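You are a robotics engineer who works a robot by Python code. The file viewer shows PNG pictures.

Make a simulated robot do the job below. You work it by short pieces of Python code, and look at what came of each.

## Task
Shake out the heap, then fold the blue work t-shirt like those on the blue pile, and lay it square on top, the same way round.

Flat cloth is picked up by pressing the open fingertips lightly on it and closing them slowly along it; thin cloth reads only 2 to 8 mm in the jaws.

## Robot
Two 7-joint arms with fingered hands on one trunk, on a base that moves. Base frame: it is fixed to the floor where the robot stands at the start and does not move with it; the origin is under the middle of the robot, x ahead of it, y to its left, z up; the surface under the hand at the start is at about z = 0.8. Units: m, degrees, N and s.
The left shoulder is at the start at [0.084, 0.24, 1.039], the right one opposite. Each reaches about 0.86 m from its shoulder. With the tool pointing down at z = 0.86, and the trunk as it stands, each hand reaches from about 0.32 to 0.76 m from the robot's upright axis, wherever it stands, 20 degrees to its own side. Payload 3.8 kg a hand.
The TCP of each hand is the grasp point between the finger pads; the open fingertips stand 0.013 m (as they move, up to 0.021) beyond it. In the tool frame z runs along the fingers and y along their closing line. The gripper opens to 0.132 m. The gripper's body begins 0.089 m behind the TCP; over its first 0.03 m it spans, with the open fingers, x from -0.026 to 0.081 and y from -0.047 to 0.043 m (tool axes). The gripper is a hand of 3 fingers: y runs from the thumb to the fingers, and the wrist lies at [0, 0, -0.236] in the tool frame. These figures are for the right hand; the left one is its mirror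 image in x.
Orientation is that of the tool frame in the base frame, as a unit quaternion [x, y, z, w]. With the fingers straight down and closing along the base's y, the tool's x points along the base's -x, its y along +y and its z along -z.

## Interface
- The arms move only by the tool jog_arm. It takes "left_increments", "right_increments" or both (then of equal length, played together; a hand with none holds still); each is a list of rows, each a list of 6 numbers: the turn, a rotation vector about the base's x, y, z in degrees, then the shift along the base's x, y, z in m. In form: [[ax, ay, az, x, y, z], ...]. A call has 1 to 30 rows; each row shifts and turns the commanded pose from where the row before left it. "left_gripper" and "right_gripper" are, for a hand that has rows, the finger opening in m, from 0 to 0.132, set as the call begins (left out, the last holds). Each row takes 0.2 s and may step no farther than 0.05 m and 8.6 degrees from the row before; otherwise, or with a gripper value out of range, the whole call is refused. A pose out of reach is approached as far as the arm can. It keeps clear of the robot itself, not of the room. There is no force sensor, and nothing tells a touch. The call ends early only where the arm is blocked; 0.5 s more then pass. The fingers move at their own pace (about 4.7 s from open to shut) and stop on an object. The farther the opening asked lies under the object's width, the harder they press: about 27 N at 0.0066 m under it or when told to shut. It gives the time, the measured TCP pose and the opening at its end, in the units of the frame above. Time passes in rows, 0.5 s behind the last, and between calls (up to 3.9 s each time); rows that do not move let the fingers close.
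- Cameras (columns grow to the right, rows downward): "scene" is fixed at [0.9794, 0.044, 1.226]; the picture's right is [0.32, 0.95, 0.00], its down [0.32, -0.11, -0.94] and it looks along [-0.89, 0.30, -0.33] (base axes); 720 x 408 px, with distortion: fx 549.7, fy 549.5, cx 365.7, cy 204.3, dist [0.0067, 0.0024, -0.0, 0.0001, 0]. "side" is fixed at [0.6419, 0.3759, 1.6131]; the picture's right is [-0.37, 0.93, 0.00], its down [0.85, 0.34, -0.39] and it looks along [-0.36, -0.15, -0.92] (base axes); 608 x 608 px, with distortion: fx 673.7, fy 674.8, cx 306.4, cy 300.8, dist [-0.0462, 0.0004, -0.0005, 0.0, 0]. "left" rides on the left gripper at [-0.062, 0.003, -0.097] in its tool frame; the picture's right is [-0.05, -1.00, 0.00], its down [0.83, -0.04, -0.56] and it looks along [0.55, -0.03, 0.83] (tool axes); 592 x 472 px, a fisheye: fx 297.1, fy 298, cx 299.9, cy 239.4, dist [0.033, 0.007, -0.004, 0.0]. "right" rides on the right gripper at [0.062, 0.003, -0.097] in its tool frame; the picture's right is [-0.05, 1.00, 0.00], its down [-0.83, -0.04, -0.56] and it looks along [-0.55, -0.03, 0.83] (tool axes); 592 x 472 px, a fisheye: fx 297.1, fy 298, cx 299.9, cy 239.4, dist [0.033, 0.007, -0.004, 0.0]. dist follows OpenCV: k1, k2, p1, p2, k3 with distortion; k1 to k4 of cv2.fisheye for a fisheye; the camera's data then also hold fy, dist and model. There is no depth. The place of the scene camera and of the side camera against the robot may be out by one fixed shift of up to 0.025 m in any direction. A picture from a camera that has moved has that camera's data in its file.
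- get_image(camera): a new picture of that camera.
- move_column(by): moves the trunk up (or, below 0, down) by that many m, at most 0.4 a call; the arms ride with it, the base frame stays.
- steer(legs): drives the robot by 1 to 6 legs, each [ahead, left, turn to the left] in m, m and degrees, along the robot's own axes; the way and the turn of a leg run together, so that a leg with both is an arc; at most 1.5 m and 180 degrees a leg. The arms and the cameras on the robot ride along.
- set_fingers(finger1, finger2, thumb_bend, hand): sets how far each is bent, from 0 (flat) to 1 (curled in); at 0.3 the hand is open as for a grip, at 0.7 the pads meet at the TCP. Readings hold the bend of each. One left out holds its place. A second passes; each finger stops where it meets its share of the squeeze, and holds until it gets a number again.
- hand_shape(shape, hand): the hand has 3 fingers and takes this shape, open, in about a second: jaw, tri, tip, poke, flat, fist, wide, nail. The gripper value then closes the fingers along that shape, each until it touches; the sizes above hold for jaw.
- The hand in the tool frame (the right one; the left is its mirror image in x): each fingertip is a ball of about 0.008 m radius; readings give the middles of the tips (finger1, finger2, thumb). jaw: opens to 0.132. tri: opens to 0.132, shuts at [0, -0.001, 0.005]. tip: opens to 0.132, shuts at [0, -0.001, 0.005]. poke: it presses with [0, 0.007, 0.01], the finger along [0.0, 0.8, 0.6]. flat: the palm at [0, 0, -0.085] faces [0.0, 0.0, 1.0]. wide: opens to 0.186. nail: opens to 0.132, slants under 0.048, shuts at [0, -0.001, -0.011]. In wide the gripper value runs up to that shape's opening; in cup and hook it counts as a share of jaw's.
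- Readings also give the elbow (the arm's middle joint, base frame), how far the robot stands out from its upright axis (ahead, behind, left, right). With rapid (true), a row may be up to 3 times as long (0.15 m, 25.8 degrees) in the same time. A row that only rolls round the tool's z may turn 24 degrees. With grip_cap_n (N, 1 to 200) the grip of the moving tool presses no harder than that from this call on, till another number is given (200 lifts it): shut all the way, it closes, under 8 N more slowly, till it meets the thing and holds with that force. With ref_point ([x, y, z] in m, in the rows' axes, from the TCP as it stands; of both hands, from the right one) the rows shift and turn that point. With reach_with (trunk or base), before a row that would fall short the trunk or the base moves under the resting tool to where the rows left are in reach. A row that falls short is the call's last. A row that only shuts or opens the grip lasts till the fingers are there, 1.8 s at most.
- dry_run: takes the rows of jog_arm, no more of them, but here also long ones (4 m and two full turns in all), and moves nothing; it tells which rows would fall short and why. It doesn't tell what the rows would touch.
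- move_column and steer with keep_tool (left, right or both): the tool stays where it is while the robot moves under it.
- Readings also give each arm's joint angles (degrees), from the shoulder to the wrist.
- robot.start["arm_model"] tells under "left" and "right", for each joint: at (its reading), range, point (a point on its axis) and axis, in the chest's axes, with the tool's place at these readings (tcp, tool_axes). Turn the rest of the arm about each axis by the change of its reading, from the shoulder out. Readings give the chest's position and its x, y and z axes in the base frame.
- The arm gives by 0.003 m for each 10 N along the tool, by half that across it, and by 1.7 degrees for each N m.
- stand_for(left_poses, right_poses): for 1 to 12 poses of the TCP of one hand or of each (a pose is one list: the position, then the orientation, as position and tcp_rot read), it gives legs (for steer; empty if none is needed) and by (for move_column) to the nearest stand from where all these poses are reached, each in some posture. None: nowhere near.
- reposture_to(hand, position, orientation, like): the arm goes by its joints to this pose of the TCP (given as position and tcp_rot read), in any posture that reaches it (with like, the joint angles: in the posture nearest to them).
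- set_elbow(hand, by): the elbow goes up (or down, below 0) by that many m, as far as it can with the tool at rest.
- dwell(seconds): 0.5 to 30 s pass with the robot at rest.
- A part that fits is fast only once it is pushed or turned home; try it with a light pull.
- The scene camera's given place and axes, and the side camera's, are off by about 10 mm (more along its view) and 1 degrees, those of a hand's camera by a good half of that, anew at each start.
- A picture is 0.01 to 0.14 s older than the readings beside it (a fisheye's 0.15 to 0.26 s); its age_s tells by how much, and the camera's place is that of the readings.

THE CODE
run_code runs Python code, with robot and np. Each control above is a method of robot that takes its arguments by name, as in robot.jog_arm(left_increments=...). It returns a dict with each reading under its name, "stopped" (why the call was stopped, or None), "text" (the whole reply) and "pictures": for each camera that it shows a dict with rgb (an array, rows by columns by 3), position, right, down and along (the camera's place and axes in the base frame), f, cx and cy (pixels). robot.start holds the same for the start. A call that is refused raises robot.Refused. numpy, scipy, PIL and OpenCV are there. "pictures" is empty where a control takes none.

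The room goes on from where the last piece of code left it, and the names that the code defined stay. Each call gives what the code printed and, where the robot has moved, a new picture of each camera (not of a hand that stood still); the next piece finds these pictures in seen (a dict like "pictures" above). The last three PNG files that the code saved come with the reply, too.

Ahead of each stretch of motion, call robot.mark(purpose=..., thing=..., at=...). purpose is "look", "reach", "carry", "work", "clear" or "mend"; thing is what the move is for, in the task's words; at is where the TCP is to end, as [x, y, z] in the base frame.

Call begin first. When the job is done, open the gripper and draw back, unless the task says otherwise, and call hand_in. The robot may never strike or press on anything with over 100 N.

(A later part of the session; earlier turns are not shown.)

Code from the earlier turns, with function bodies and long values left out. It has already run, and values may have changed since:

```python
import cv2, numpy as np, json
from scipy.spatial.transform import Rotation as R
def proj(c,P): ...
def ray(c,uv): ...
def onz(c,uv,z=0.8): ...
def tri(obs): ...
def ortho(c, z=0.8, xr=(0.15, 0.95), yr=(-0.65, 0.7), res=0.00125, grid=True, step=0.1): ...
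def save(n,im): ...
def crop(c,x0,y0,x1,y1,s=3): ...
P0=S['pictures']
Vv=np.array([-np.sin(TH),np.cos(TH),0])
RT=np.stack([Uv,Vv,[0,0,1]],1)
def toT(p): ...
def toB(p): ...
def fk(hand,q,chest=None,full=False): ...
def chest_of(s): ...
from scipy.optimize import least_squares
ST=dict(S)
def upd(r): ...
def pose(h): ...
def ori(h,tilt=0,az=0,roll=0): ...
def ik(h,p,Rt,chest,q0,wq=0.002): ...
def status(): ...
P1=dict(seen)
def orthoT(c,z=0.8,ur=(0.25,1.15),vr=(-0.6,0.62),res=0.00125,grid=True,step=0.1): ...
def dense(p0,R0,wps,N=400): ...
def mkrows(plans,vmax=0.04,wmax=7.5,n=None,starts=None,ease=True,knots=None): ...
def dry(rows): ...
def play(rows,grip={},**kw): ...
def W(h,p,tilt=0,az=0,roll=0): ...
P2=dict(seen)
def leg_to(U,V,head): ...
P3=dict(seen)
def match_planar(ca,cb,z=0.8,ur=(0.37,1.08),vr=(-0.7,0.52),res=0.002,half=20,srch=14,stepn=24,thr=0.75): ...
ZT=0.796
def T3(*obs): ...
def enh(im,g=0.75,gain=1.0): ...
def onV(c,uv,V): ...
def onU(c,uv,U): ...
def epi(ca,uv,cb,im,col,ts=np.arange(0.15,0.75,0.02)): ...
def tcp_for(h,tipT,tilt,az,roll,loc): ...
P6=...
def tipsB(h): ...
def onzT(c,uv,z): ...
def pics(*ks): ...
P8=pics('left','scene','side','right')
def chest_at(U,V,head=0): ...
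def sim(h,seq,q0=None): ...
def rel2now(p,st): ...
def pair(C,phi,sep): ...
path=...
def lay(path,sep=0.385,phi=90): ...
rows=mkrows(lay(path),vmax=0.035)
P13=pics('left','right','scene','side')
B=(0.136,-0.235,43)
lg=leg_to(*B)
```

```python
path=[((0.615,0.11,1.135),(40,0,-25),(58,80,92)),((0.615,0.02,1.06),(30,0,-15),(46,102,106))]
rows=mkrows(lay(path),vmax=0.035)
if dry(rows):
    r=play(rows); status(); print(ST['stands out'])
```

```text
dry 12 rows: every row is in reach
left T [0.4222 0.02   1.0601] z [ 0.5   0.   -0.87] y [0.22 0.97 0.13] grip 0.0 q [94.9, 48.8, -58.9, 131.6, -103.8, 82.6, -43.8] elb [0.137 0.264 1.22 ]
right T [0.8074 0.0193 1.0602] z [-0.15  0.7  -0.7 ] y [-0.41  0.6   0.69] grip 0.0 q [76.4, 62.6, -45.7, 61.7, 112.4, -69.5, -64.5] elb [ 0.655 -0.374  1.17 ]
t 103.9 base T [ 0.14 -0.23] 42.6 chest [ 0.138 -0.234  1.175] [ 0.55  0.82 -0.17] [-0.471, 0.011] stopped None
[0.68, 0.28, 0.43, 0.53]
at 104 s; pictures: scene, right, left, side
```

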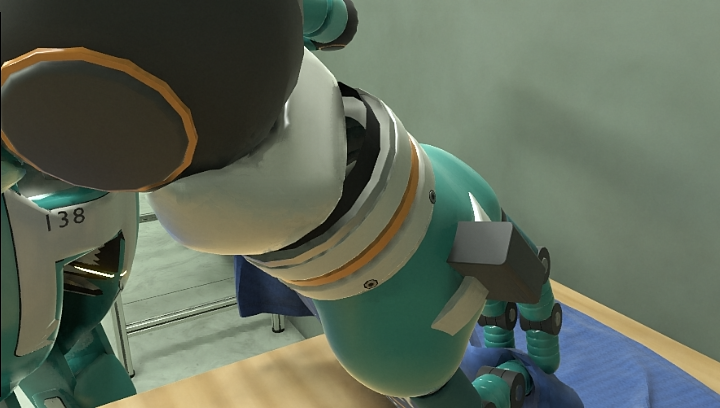

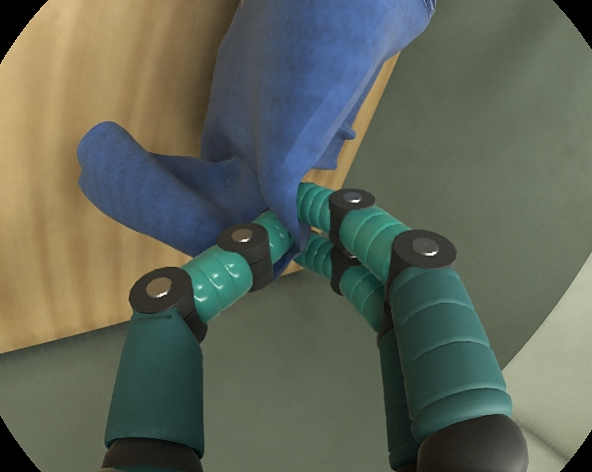

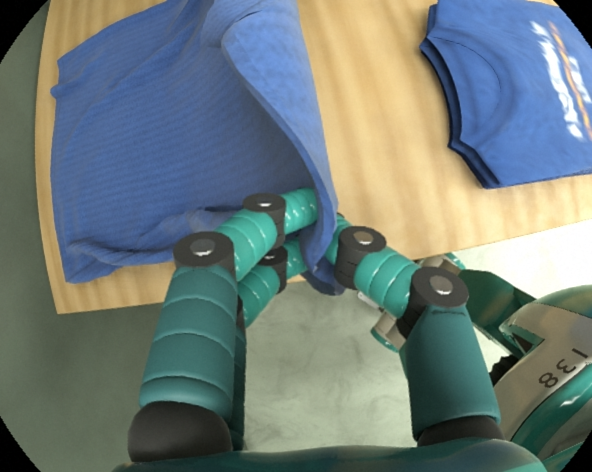

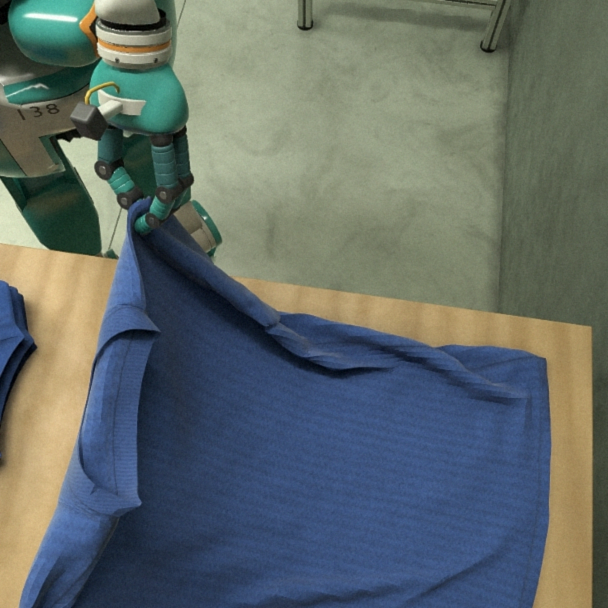

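```python
P14=pics('left','right','scene','side')
for z in(0.85,0.87,0.9): print(z,onzT(P14['right'],[(105,122),(80,150),(80,188),(125,228),(160,155),(200,160),(200,125)],z).round(3).tolist())
print(onzT(P14['right'],[(340,167),(355,135)],0.8))
save('a.png',enh(crop(P14['right'],50,0,450,330,2.5)))
save('b.png',orthoT(P14['left'],ZT,(0.3,1.0),(-0.3,0.6),0.001))
for U in (0.33,0.36,0.39): print(onU(P14['scene'],[(240,315),(320,315)],U))
```

```text
0.85 [[0.82, -0.002, 0.85], [0.846, -0.021, 0.85], [0.881, -0.017, 0.85], [0.927, 0.034, 0.85], [0.847, 0.059, 0.85], [0.849, 0.107, 0.85], [0.811, 0.095, 0.85]]
0.87 [[0.816, -0.007, 0.87], [0.84, -0.024, 0.87], [0.873, -0.021, 0.87], [0.915, 0.026, 0.87], [0.84, 0.049, 0.87], [0.842, 0.094, 0.87], [0.807, 0.083, 0.87]]
0.9 [[0.81, -0.015, 0.9], [0.831, -0.03, 0.9], [0.859, -0.027, 0.9], [0.897, 0.014, 0.9], [0.831, 0.035, 0.9], [0.833, 0.074, 0.9], [0.802, 0.064, 0.9]]
[[0.8427 0.4717 0.8   ]
 [0.7685 0.4763 0.8   ]]
[[0.33   0.0192 0.8409]
 [0.33   0.1379 0.8032]]
[[0.36   0.0099 0.8591]
 [0.36   0.123  0.8232]]
[[0.39   0.0006 0.8773]
 [0.39   0.1081 0.8432]]
at 105 s; pictures: a.png, b.png
```

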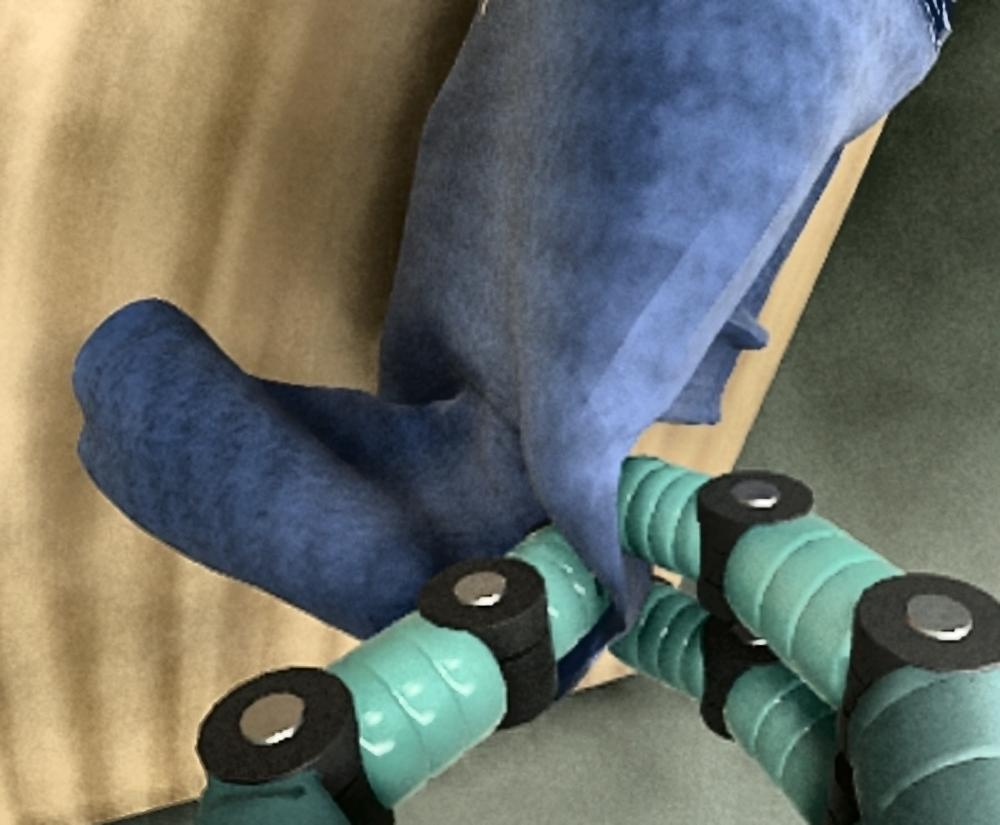

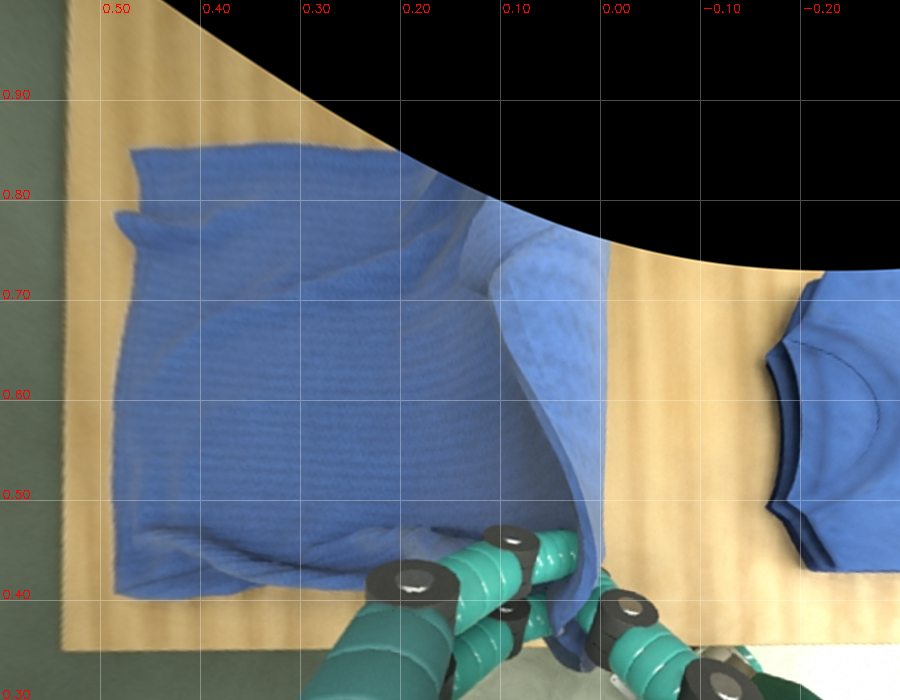

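```python
path=[((0.624,-0.025,1.015),(27,0,-12),(44,102,108)),((0.620,-0.09,0.935),(21,3,-8),(40,100,110)),((0.612,-0.125,0.862),(16,8,-8),(36,97,110)),((0.612,-0.128,0.830),(15,8,-8),(35,95,110))]
rows=mkrows(lay(path),vmax=0.03)
if dry(rows):
    r=play(rows); status(); print(ST['stands out'])
```

```text
dry 12 rows: every row is in reach
left T [ 0.4203 -0.128   0.83  ] z [ 0.26  0.04 -0.97] y [-0.    1.    0.04] grip 0.0 q [84.7, 12.6, -85.8, 114.1, -125.2, 84.8, -12.4] elb [0.262 0.145 1.088]
right T [ 0.8046 -0.1275  0.8296] z [-0.05  0.57 -0.82] y [-0.41  0.74  0.54] grip 0.0 q [47.6, 71.7, -48.4, 75.8, 109.6, -50.8, -73.0] elb [ 0.63  -0.482  1.102]
t 107.8 base T [ 0.14 -0.23] 42.6 chest [ 0.139 -0.234  1.175] [ 0.55  0.82 -0.17] [-0.471, 0.011] stopped None
[0.58, 0.28, 0.31, 0.58]
at 108 s; pictures: scene, right, left, side
```

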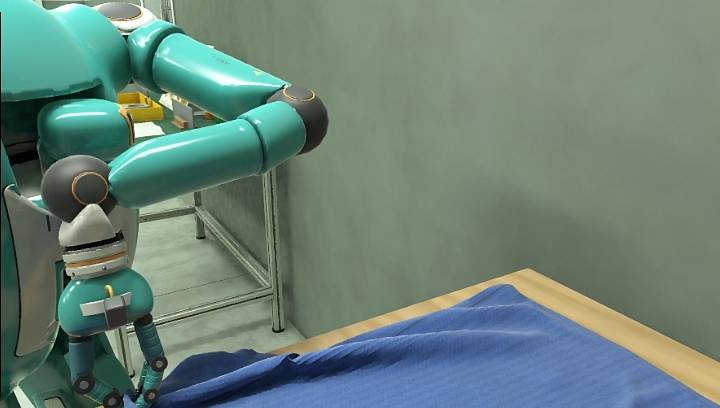

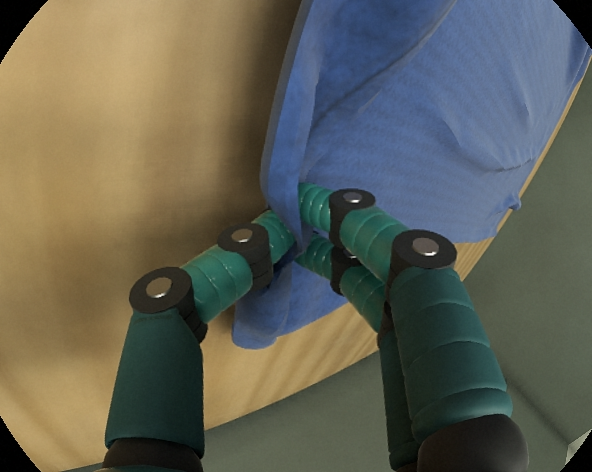

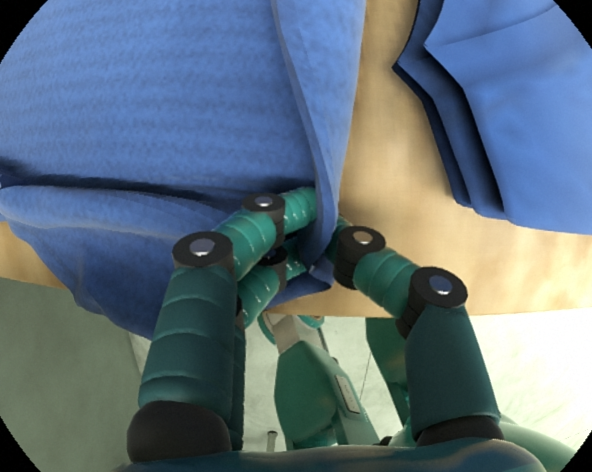

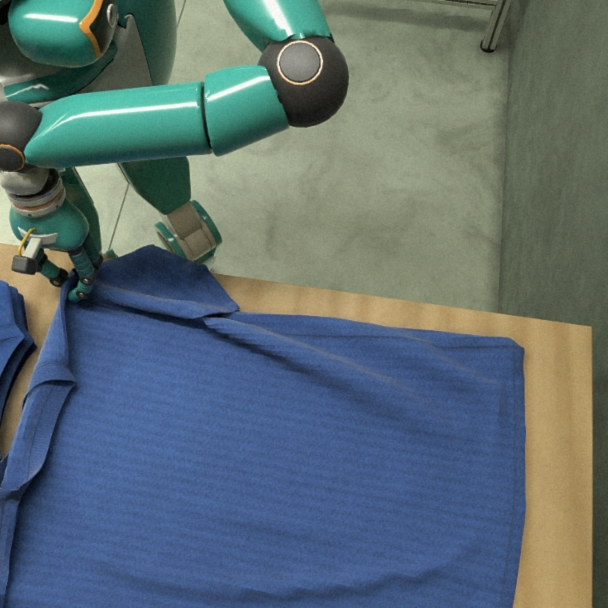

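```python
robot.mark(purpose='clear',thing='blue work t-shirt',at=toB((0.44,-0.13,0.95)).tolist())
dl=toB([0.001,0,-0.001]);dr=toB([-0.001,0,0])
r=upd(robot.jog_arm(left_increments=[[0,0,0,*dl]]*6,right_increments=[[0,0,0,*dr]]*6,left_gripper=0.035,right_gripper=0.035)); status()
pl={'left':[W('left',(0.422,-0.135,0.875),15,8,-8),W('left',(0.47,-0.10,0.99),24,10,-8)],
    'right':[W('right',(0.805,-0.16,0.865),35,95,110),W('right',(0.78,-0.17,1.0),36,65,75)]}
rows=mkrows(pl,vmax=0.03)
if dry(rows):
    r=play(rows); status()
```

```text
left T [ 0.4256 -0.128   0.824 ] z [ 0.26  0.04 -0.97] y [-0.    1.    0.04] grip 0.0359 q [84.4, 12.2, -86.2, 112.4, -125.5, 83.9, -13.3] elb [0.262 0.143 1.086]
right T [ 0.7996 -0.1272  0.8295] z [-0.05  0.57 -0.82] y [-0.41  0.74  0.54] grip 0.0354 q [47.2, 72.2, -48.5, 77.4, 109.0, -50.1, -71.8] elb [ 0.629 -0.485  1.104]
t 109.3 base T [ 0.14 -0.23] 42.6 chest [ 0.139 -0.234  1.175] [ 0.55  0.82 -0.17] [-0.471, 0.011] stopped None
dry 12 rows: every row is in reach
left T [ 0.4705 -0.0999  0.9898] z [ 0.39  0.07 -0.92] y [-0.04  1.    0.06] grip 0.0359 q [98.0, 18.5, -68.5, 116.4, -113.4, 92.3, -15.2] elb [0.269 0.162 1.181]
right T [ 0.7795 -0.1706  1.0004] z [ 0.25  0.53 -0.81] y [0.57 0.6  0.56] grip 0.0354 q [50.9, 100.1, -45.1, 110.6, 94.6, -45.0, 22.0] elb [ 0.594 -0.563  1.237]
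t 112.2 base T [ 0.14 -0.23] 42.6 chest [ 0.139 -0.234  1.175] [ 0.55  0.82 -0.17] [-0.471, 0.011] stopped None
at 112 s; pictures: scene, right, left, side
```

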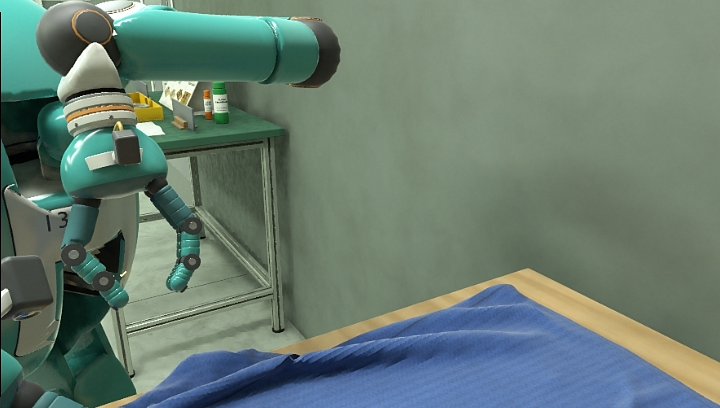

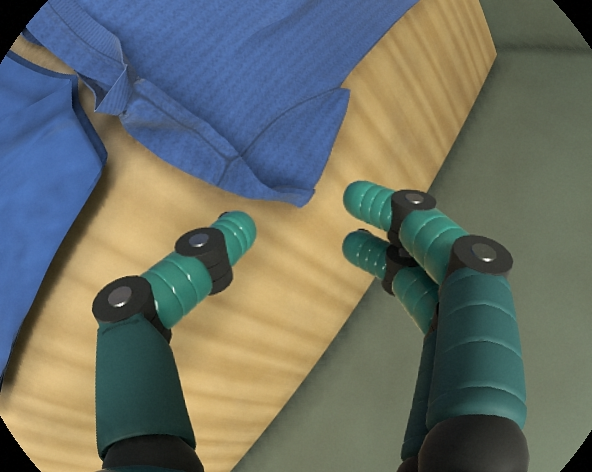

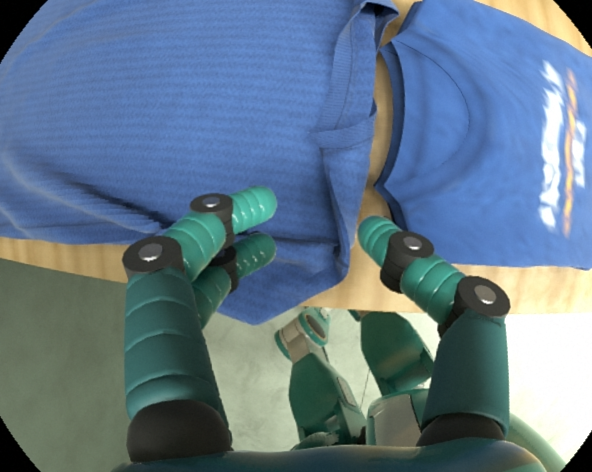

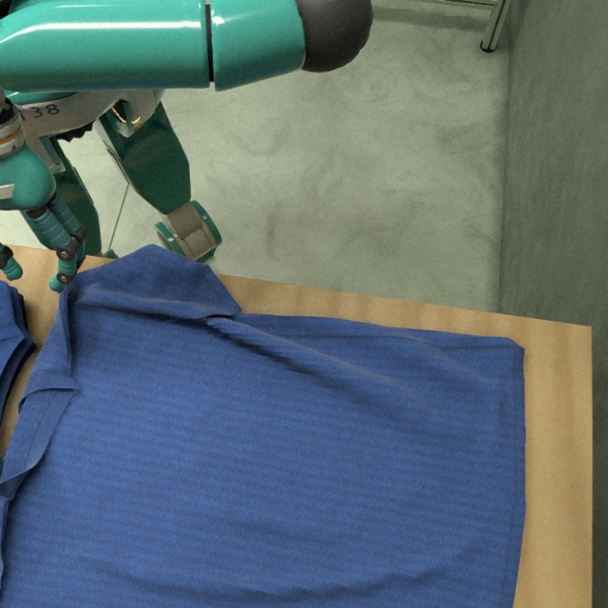

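```python
P15=pics('left','right','scene','side')
save('a.png',orthoT(P15['side'],0.805,(0.25,0.85),(-0.25,0.56),0.0007,step=0.05))
save('b.png',enh(orthoT(P15['right'],0.805,(0.5,1.05),(-0.25,0.56),0.0007,step=0.05)))
save('c.png',enh(orthoT(P15['left'],0.805,(0.28,0.78),(-0.28,0.12),0.0005,step=0.05)))
```

```text
at 112 s; pictures: a.png, b.png, c.png
```

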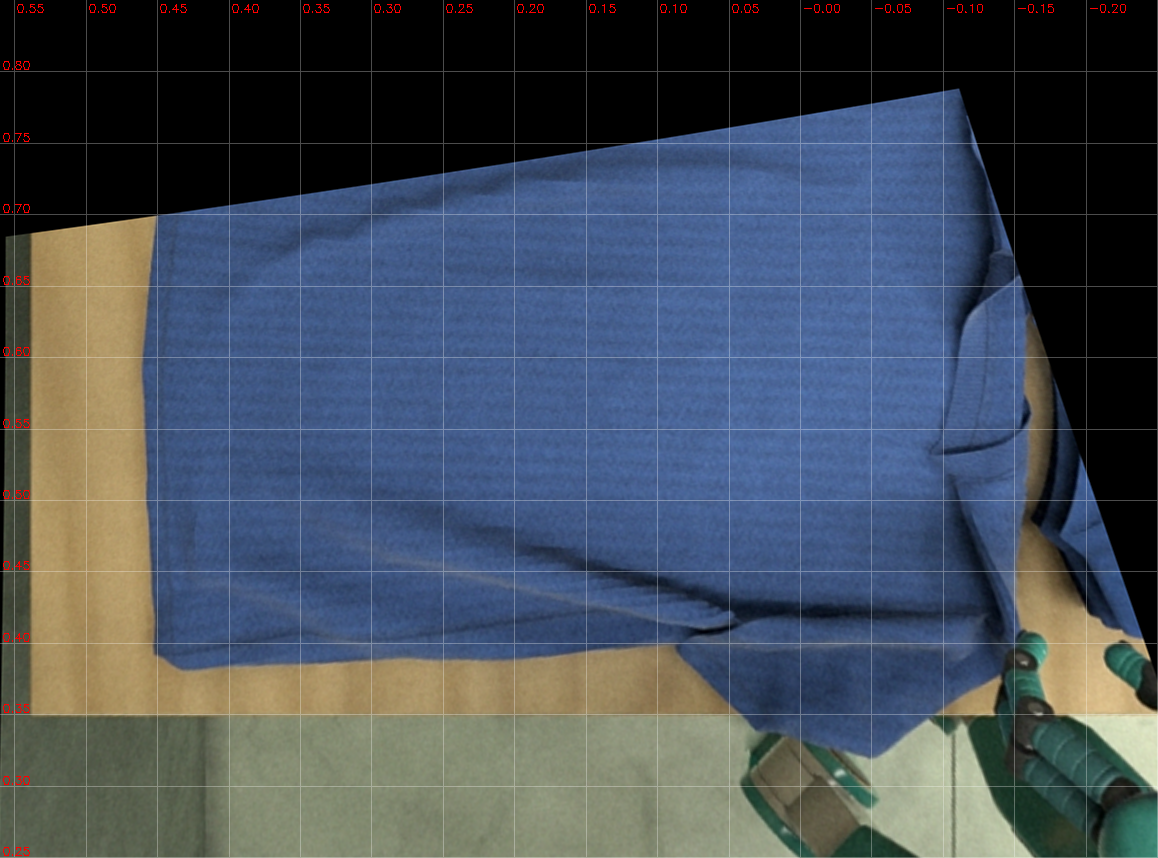

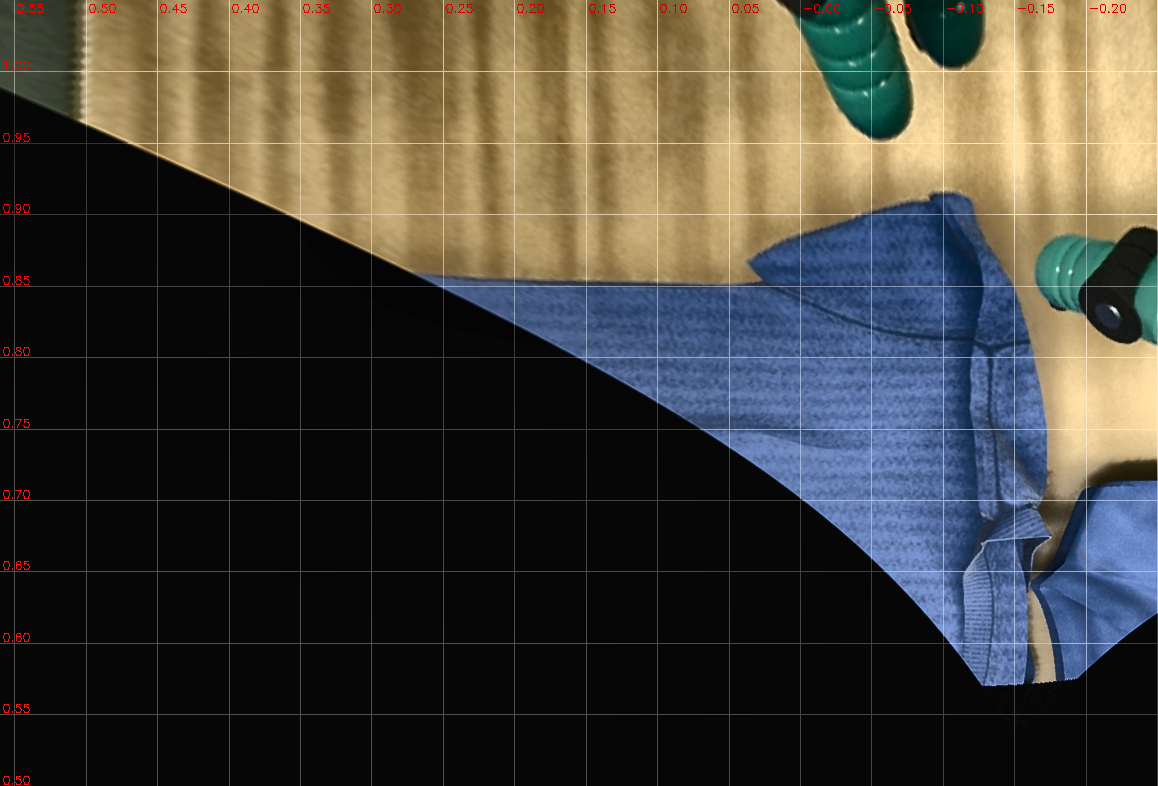

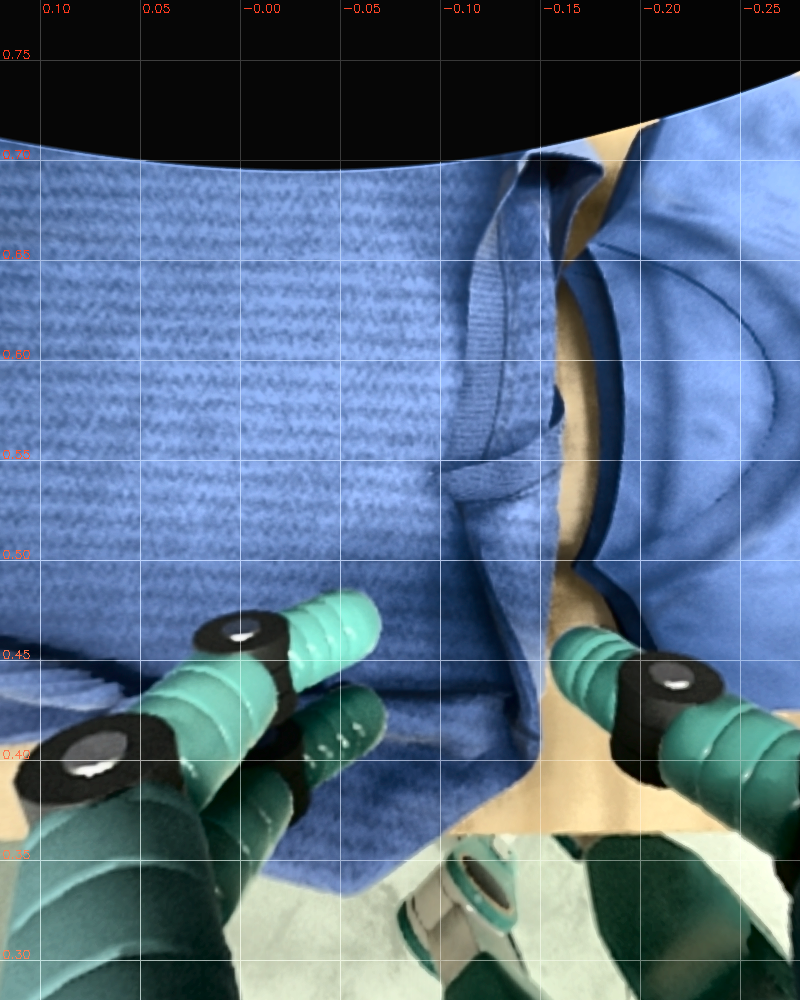

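```python
save('a.png',enh(crop(P15['left'],280,0,420,290,4)))
save('b.png',enh(crop(P15['right'],0,0,360,220,3)))
save('c.png',enh(crop(P15['side'],0,260,140,560,4)))
```

```text
at 112 s; pictures: a.png, b.png, c.png
```

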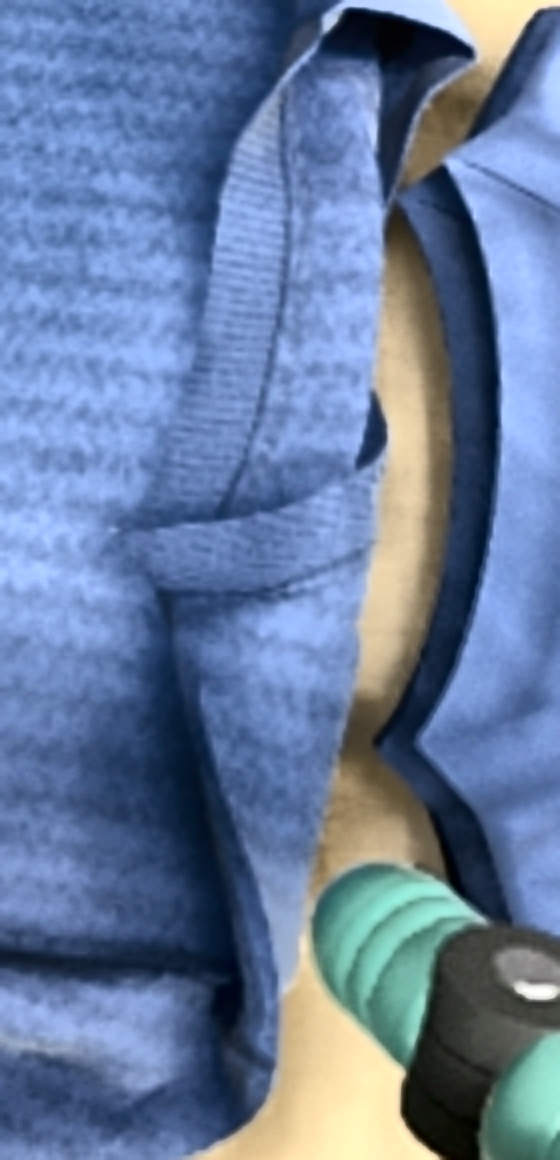

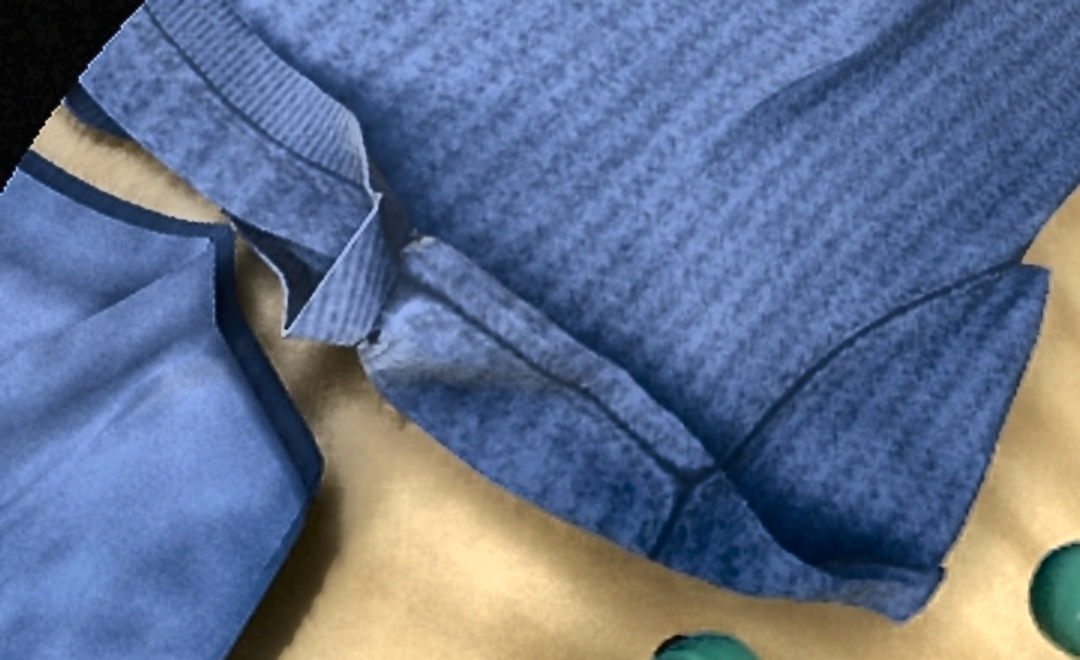

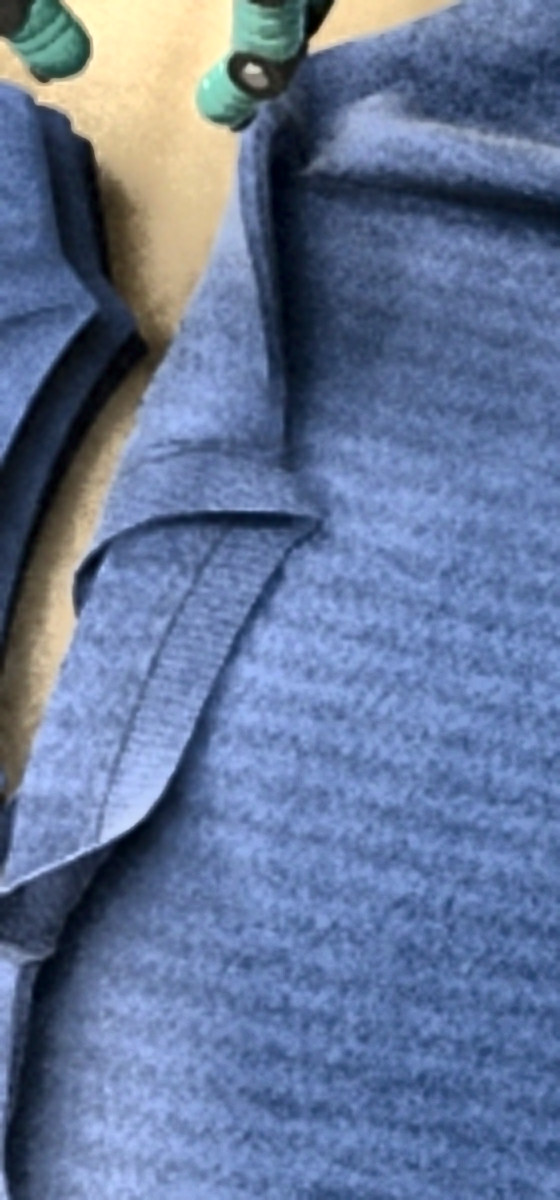

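```python
l,rr,sd=P15['left'],P15['right'],P15['side']
T3((l,(367,1.5)),(rr,(126.5,65)))
T3((l,(398.5,13)),(rr,(95,111)))
T3((l,(390.5,40)),(rr,(71,79)))
T3((l,(340,38)),(rr,(118,38)))
print('side')
T3((l,(309,132)),(sd,(80,390.5)))
T3((l,(384,185.5)),(sd,(25,337)))
T3((l,(374,186)),(sd,(37,347)))
T3((l,(334,129)),(sd,(56,392)))
T3((l,(309,132)),(P14['left'],(300,100))) if False else None
for na,a,b in [('L3-side',P3['left'],P1['side']),('R15-R1',rr,P1['right']),('R15-R3',rr,P3['right']),('L14-L3',P14['left'],P3['left'])]:
    o=match_planar(a,b,z=ZT,half=16,stepn=16)
    if o:
        zz=np.array([tri([(a,x[0]),(b,x[1])])[0][2] for x in o]); print(na,len(o),np.median([x[3] for x in o],0),np.median(zz),np.std(zz))
```

```text
[ 0.6749 -0.1375  0.8462] [0.0026 0.0026]
[ 0.6779 -0.1753  0.8292] [0.0003 0.0003]
[ 0.6448 -0.1677  0.8273] [0.0001 0.0001]
[ 0.648  -0.1171  0.8116] [0.0019 0.0019]
side
[ 0.5383 -0.0922  0.8104] [0.0059 0.0059]
[ 0.4934 -0.1603  0.8547] [0.0054 0.0054]
[ 0.4927 -0.1603  0.8152] [0.0054 0.0054]
[ 0.5444 -0.1173  0.8163] [0.0037 0.0037]
L3-side 2 [-0.0086  0.0015  0.    ] 0.8117659925292222 0.005420062547678295
R15-R1 36 [-0.0101  0.0037  0.    ] 0.7765265503725947 0.014169469926550382
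R15-R3 9 [0.0056 0.0093 0.    ] 0.7773451733959066 0.011003252332066915
at 112 s; pictures: none, as the robot has not moved
```

```python
F1=(0.18,-0.03,0)
lg=leg_to(*F1); print(lg)
robot.mark(purpose='mend',thing='blue work t-shirt: turned-back collar edge',at=toB((0.51,-0.115,0.85)).tolist())
r=upd(robot.steer(legs=[lg])); status(); print(ST['stands out'])
```

```text
[0.1100131026426084, 0.17221296753992457, -42.6]
left T [ 0.5095 -0.1535  0.9901] z [ 0.34 -0.21 -0.92] y [0.64 0.77 0.06] grip 0.0359 q [98.0, 18.5, -68.5, 116.4, -113.4, 92.3, -15.2] elb [0.535 0.176 1.181]
right T [ 0.6918 -0.4126  1.0003] z [ 0.54  0.23 -0.81] y [0.82 0.07 0.56] grip 0.0354 q [50.9, 100.0, -45.1, 110.6, 94.6, -45.0, 21.9] elb [ 0.291 -0.579  1.236]
t 114.7 base T [ 0.183 -0.03 ] 1.0 chest [ 0.173 -0.031  1.175] [ 0.96  0.24 -0.17] [-0.471, 0.011] stopped None
[0.55, 0.28, 0.3, 0.62]
at 115 s; pictures: scene, right, left, side
```

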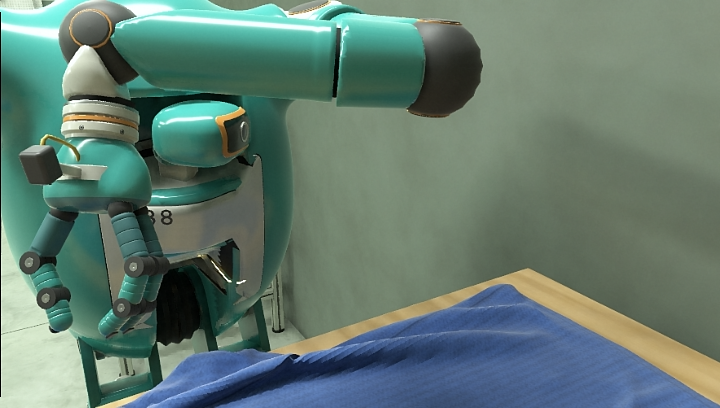

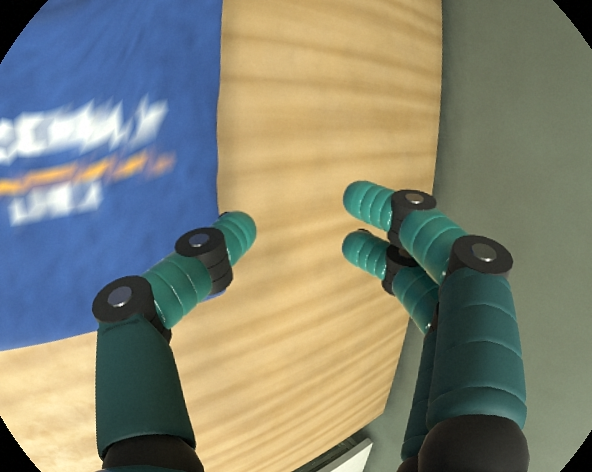

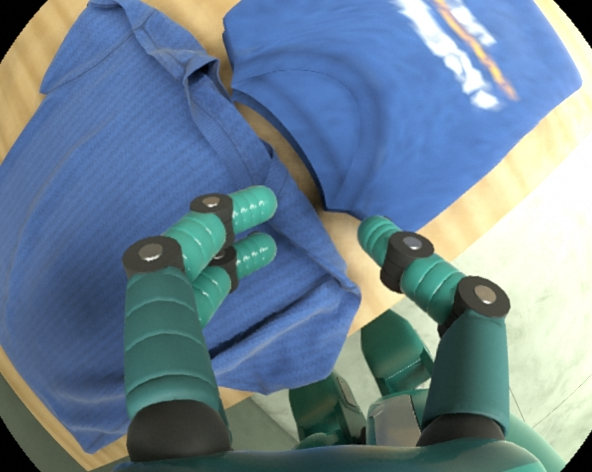

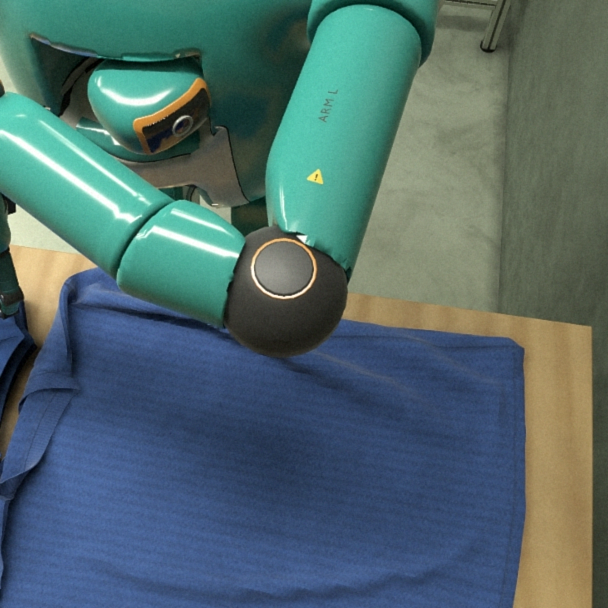

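```python
P16=pics('left','right','side')
def Wtip(h,tip,o,loc):
    return (toB(np.array(tip)-toT(o.apply(loc))),o)
def leanU(o,deg): return R.from_rotvec(-np.radians(deg)*Vv)*o
oS=ori('left',33,-90,90); locF=[0,0.059,0.005]
pl={'left':[Wtip('left',(0.505,-0.06,0.87),oS,locF),Wtip('left',(0.505,-0.07,0.809),oS,locF)]}
rows=mkrows(pl,vmax=0.025,wmax=6)
if dry(rows):
    r=play(rows,grip={'left':0.10}); status()
    print('dev',toT(pose('left')[0]-pl['left'][-1][0]),ST['left_fingertips'],toT(tipsB('left')))
```

```text
dry 14 rows: every row is in reach
left T [ 0.5059 -0.1158  0.8451] z [-0.   -0.54 -0.84] y [ 0.    0.84 -0.54] grip 0.0986 q [61.2, 31.2, -64.2, 115.4, -118.6, 66.7, -2.8] elb [0.468 0.307 1.01 ]
right T [ 0.6921 -0.4117  1.0003] z [ 0.54  0.23 -0.81] y [0.82 0.07 0.56] grip 0.0354 q [50.9, 100.0, -45.1, 110.6, 94.6, -45.0, 21.9] elb [ 0.291 -0.578  1.236]
t 117.8 base T [ 0.183 -0.03 ] 1.0 chest [ 0.174 -0.03   1.175] [ 0.96  0.24 -0.17] [-0.471, 0.011] stopped None
dev [ 0.0009  0.001  -0.0002] [[-0.013, 0.0584, 0.0062], [0.0124, 0.0585, 0.0048], [-0.0005, -0.0593, 0.0035]] [[ 0.5191 -0.07    0.8083]
 [ 0.4937 -0.0691  0.8095]
 [ 0.5063 -0.1676  0.8742]]
at 118 s; pictures: scene, left, side
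```

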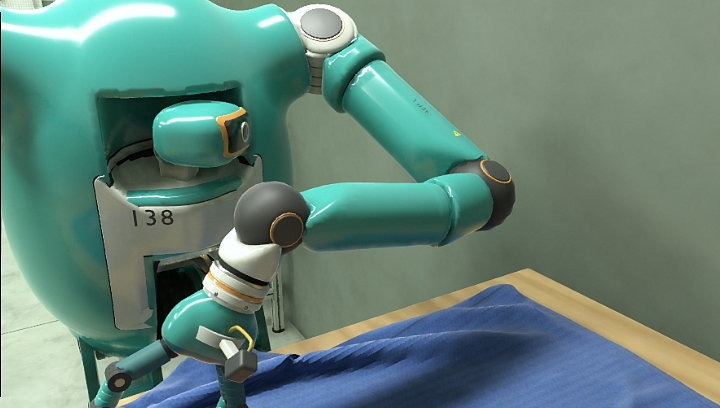

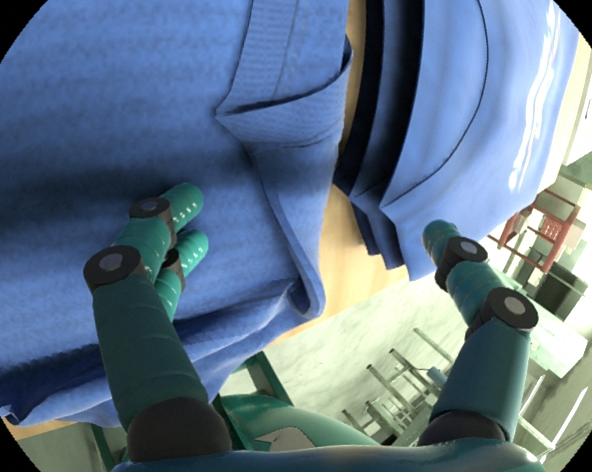

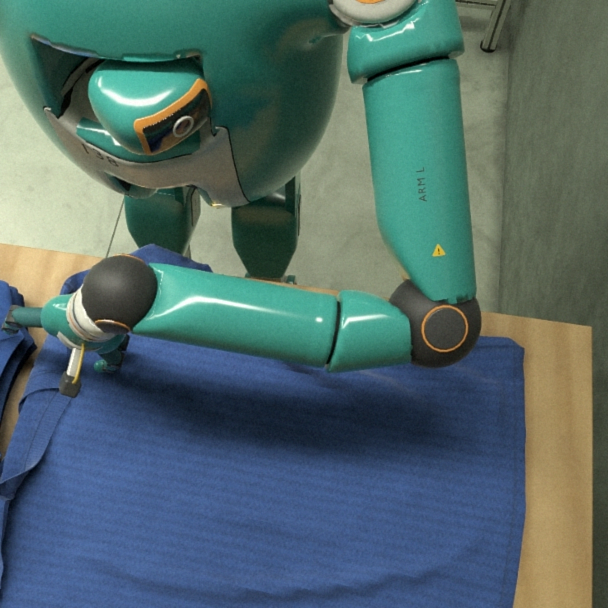

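```python
P17=pics('left'); l2=P17['left']; l=P15['left']
T3((l2,(216,115)),(l,(309,132)))
T3((l2,(334,183)),(l,(374,186)))
T3((l2,(379,207)),(l,(384,185.5)),(P16['left'],(328,209)))
T3((l2,(246,147)),(l,(322,147)))
save('a.png',enh(crop(l2,120,0,480,350,3)))
print(proj(l2,tipsB('left')))
```

```text
[ 0.5449 -0.0976  0.8051] [0.002 0.002]
[ 0.4981 -0.1692  0.7999] [0.0021 0.0021]
[ 0.4979 -0.1697  0.8371] [0.0031 0.0009 0.0023]
[ 0.5301 -0.1111  0.8064] [0.0009 0.0009]
[[156.8026 192.324 ]
 [166.1093 245.3925]
 [434.9455 234.1091]]
at 118 s; pictures: a.png
```

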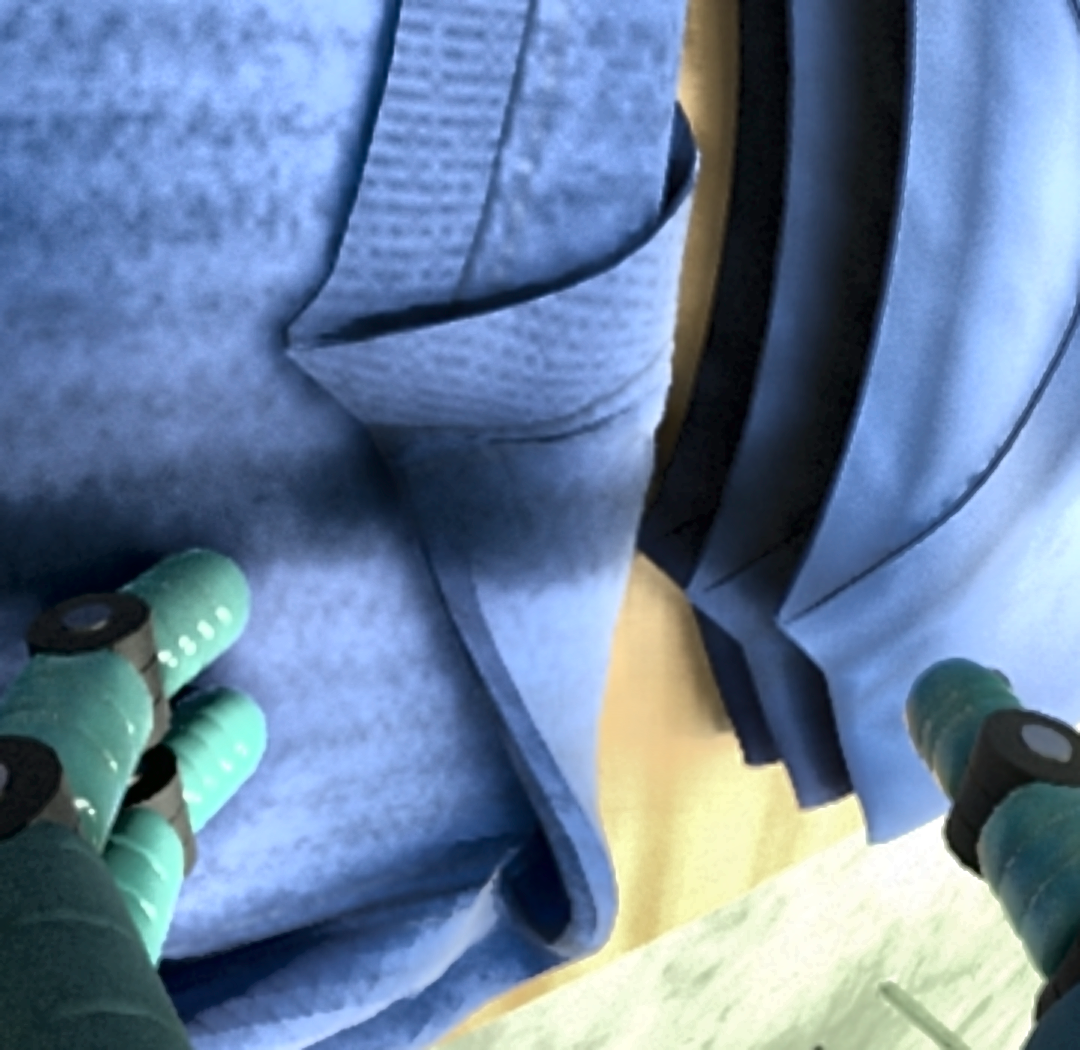

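```python
tiles=[]
def tile(c,u,v):
    im=crop(c,u-30,v-30,u+30,v+30,5)
    for k in range(0,60,10):
        cv2.line(im,(k*5+2,0),(k*5+2,300),(255,255,255),1);cv2.line(im,(0,k*5+2),(300,k*5+2),(255,255,255),1)
    cv2.putText(im,'%d,%d'%(u-30,v-30),(5,15),0,0.5,(255,0,0),2);return im
r1=[tile(P2['left'],180,200),tile(P2['left'],190,240),tile(P2['left'],440,240),tile(P8['left'],230,200),tile(P8['left'],400,230)]
r2=[tile(P2['right'],410,200),tile(P2['right'],410,240),tile(P2['right'],190,230),tile(P6['right'],360,200),tile(P6['right'],240,230)]
save('a.png',np.vstack([np.hstack(r1),np.hstack(r2)]))
```

```text
at 118 s; pictures: a.png
```

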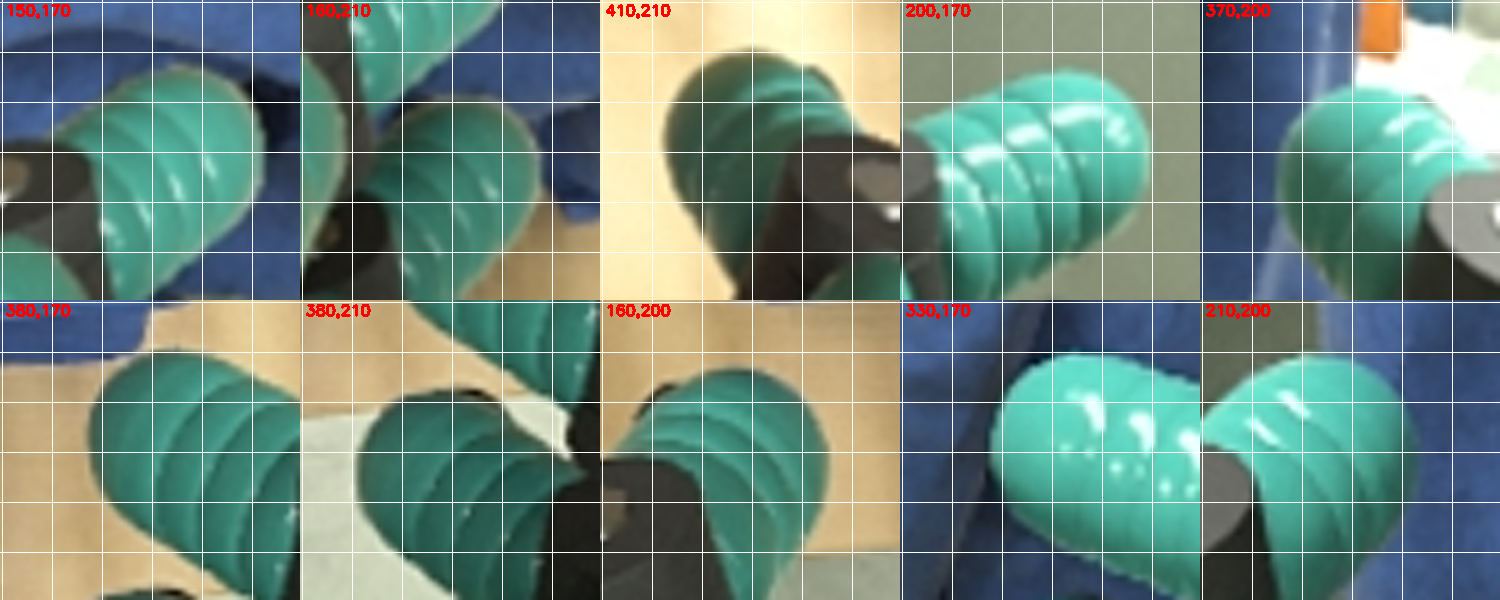

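```python
def toolcam(h,dp=np.zeros(3),dr=np.zeros(3)):
    c=dict(P17['left'] if h=='left' else P16['right']); 
    p,Rt=pose(h)
    Rd=R.from_rotvec(dr)
    c['position']=Rt.inv().apply(c['position']-p)+dp
    for k in('right','down','along'): c[k]=Rd.apply(Rt.inv().apply(c[k]))
    return c
obs={'left':[([-0.0128,0.0583,0.0051],(185.5,200)),([0.012,0.058,0.0057],(191.5,245)),([-0.0003,-0.0591,0.0047],(439.5,236)),([-0.012,0.0375,0.0053],(231.5,201.5)),([0,-0.039,0.004],(403.5,235))],
'right':[([0.0124,0.0478,0.0056],(415.5,197.5)),([-0.0119,0.0477,0.0055],(407.5,244)),([-0.0002,-0.0493,0.0042],(187.5,231)),([0.0117,0.0266,0.005],(367,199)),([-0.0001,-0.0288,0.0036],(234,229.5))]}
CAL={}
for h in obs:
    Pt=np.array([o[0] for o in obs[h]]);uv=np.array([o[1] for o in obs[h]])
    print(h,toolcam(h)['position'],(proj(toolcam(h),Pt)-uv).round(1).tolist())
    o=least_squares(lambda x:(proj(toolcam(h,x),Pt)-uv).ravel(),np.zeros(3),x_scale=0.001)
    print(o.x,o.fun.round(1)); CAL[h]=o.x
```

```text
left [-0.0621  0.0024 -0.0979] [[-29.5, -6.1], [-23.9, -1.4], [-6.1, -3.0], [-27.5, -5.4], [-12.4, -2.8]]
[-0.0062  0.009  -0.008 ] [-0.9 -0.9  1.7  0.7  0.9 -0.2 -0.3  0.2 -1.2  0.2]
right [ 0.0616  0.0031 -0.098 ] [[2.0, -4.8], [1.6, -0.9], [-3.4, 1.0], [-0.4, -3.0], [-4.5, 0.6]]
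[ 0.0025 -0.0006 -0.003 ] [ 0.2 -2.6  0.1 -0.3  1.4  2.  -0.7 -0.8 -0.7  1.7]
at 118 s; pictures: none, as the robot has not moved
```

```python
AX={h:np.array([toolcam(h)[k] for k in('right','down','along')]) for h in('left','right')}
ROT={'left':np.zeros(3),'right':np.zeros(3)}
def fix(c,h,dp=None,dr=None):
    c=dict(c); dp=CAL[h] if dp is None else dp; dr=ROT[h] if dr is None else dr
    M=np.array([c['right'],c['down'],c['along']]).T@AX[h]   # tool->base
    c['position']=c['position']+M@dp
    Rd=M@R.from_rotvec(dr).as_matrix()@M.T
    for k in('right','down','along'): c[k]=Rd@c[k]
    return c
from scipy.ndimage import map_coordinates
views={'L0':(P0['left'],'left'),'L1':(P1['left'],'left'),'L2':(P2['left'],'left'),'L3':(P3['left'],'left'),'L13':(P13['left'],'left'),'L14':(P14['left'],'left'),'L15':(P15['left'],'left'),'L16':(P16['left'],'left'),'L17':(P17['left'],'left'),
'R0':(P0['right'],'right'),'R1':(P1['right'],'right'),'R2':(P2['right'],'right'),'R3':(P3['right'],'right'),'R15':(P15['right'],'right')}
guess={'near':(0.497,-0.168,0.845),'far':(0.638,-0.166,0.84),'corner':(0.35,0.53,0.8)}
rowsim=[];META={}
for n,g in guess.items():
    ts=[]
    for k,(c,h) in views.items():
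        u,v=proj(fix(c,h),toB(g)).round().astype(int)
        if 20<u<572 and 20<v<452:
            im=crop(c,u-18,v-18,u+18,v+18,5); im=enh(im)
            for q in range(3,36,5):
                cv2.circle(im,(q*5+2,92),1,(255,255,0),-1);cv2.circle(im,(92,q*5+2),1,(255,255,0),-1)
            cv2.putText(im,'%s %d,%d'%(k,u,v),(3,14),0,0.5,(255,0,0),2); ts.append(im)
    while len(ts)%6: ts.append(np.zeros((180,180,3),np.uint8))
    rowsim+= [np.hstack(ts[i:i+6]) for i in range(0,len(ts),6)]
save('a.png',np.vstack(rowsim))
```

```text
at 118 s; pictures: a.png
```

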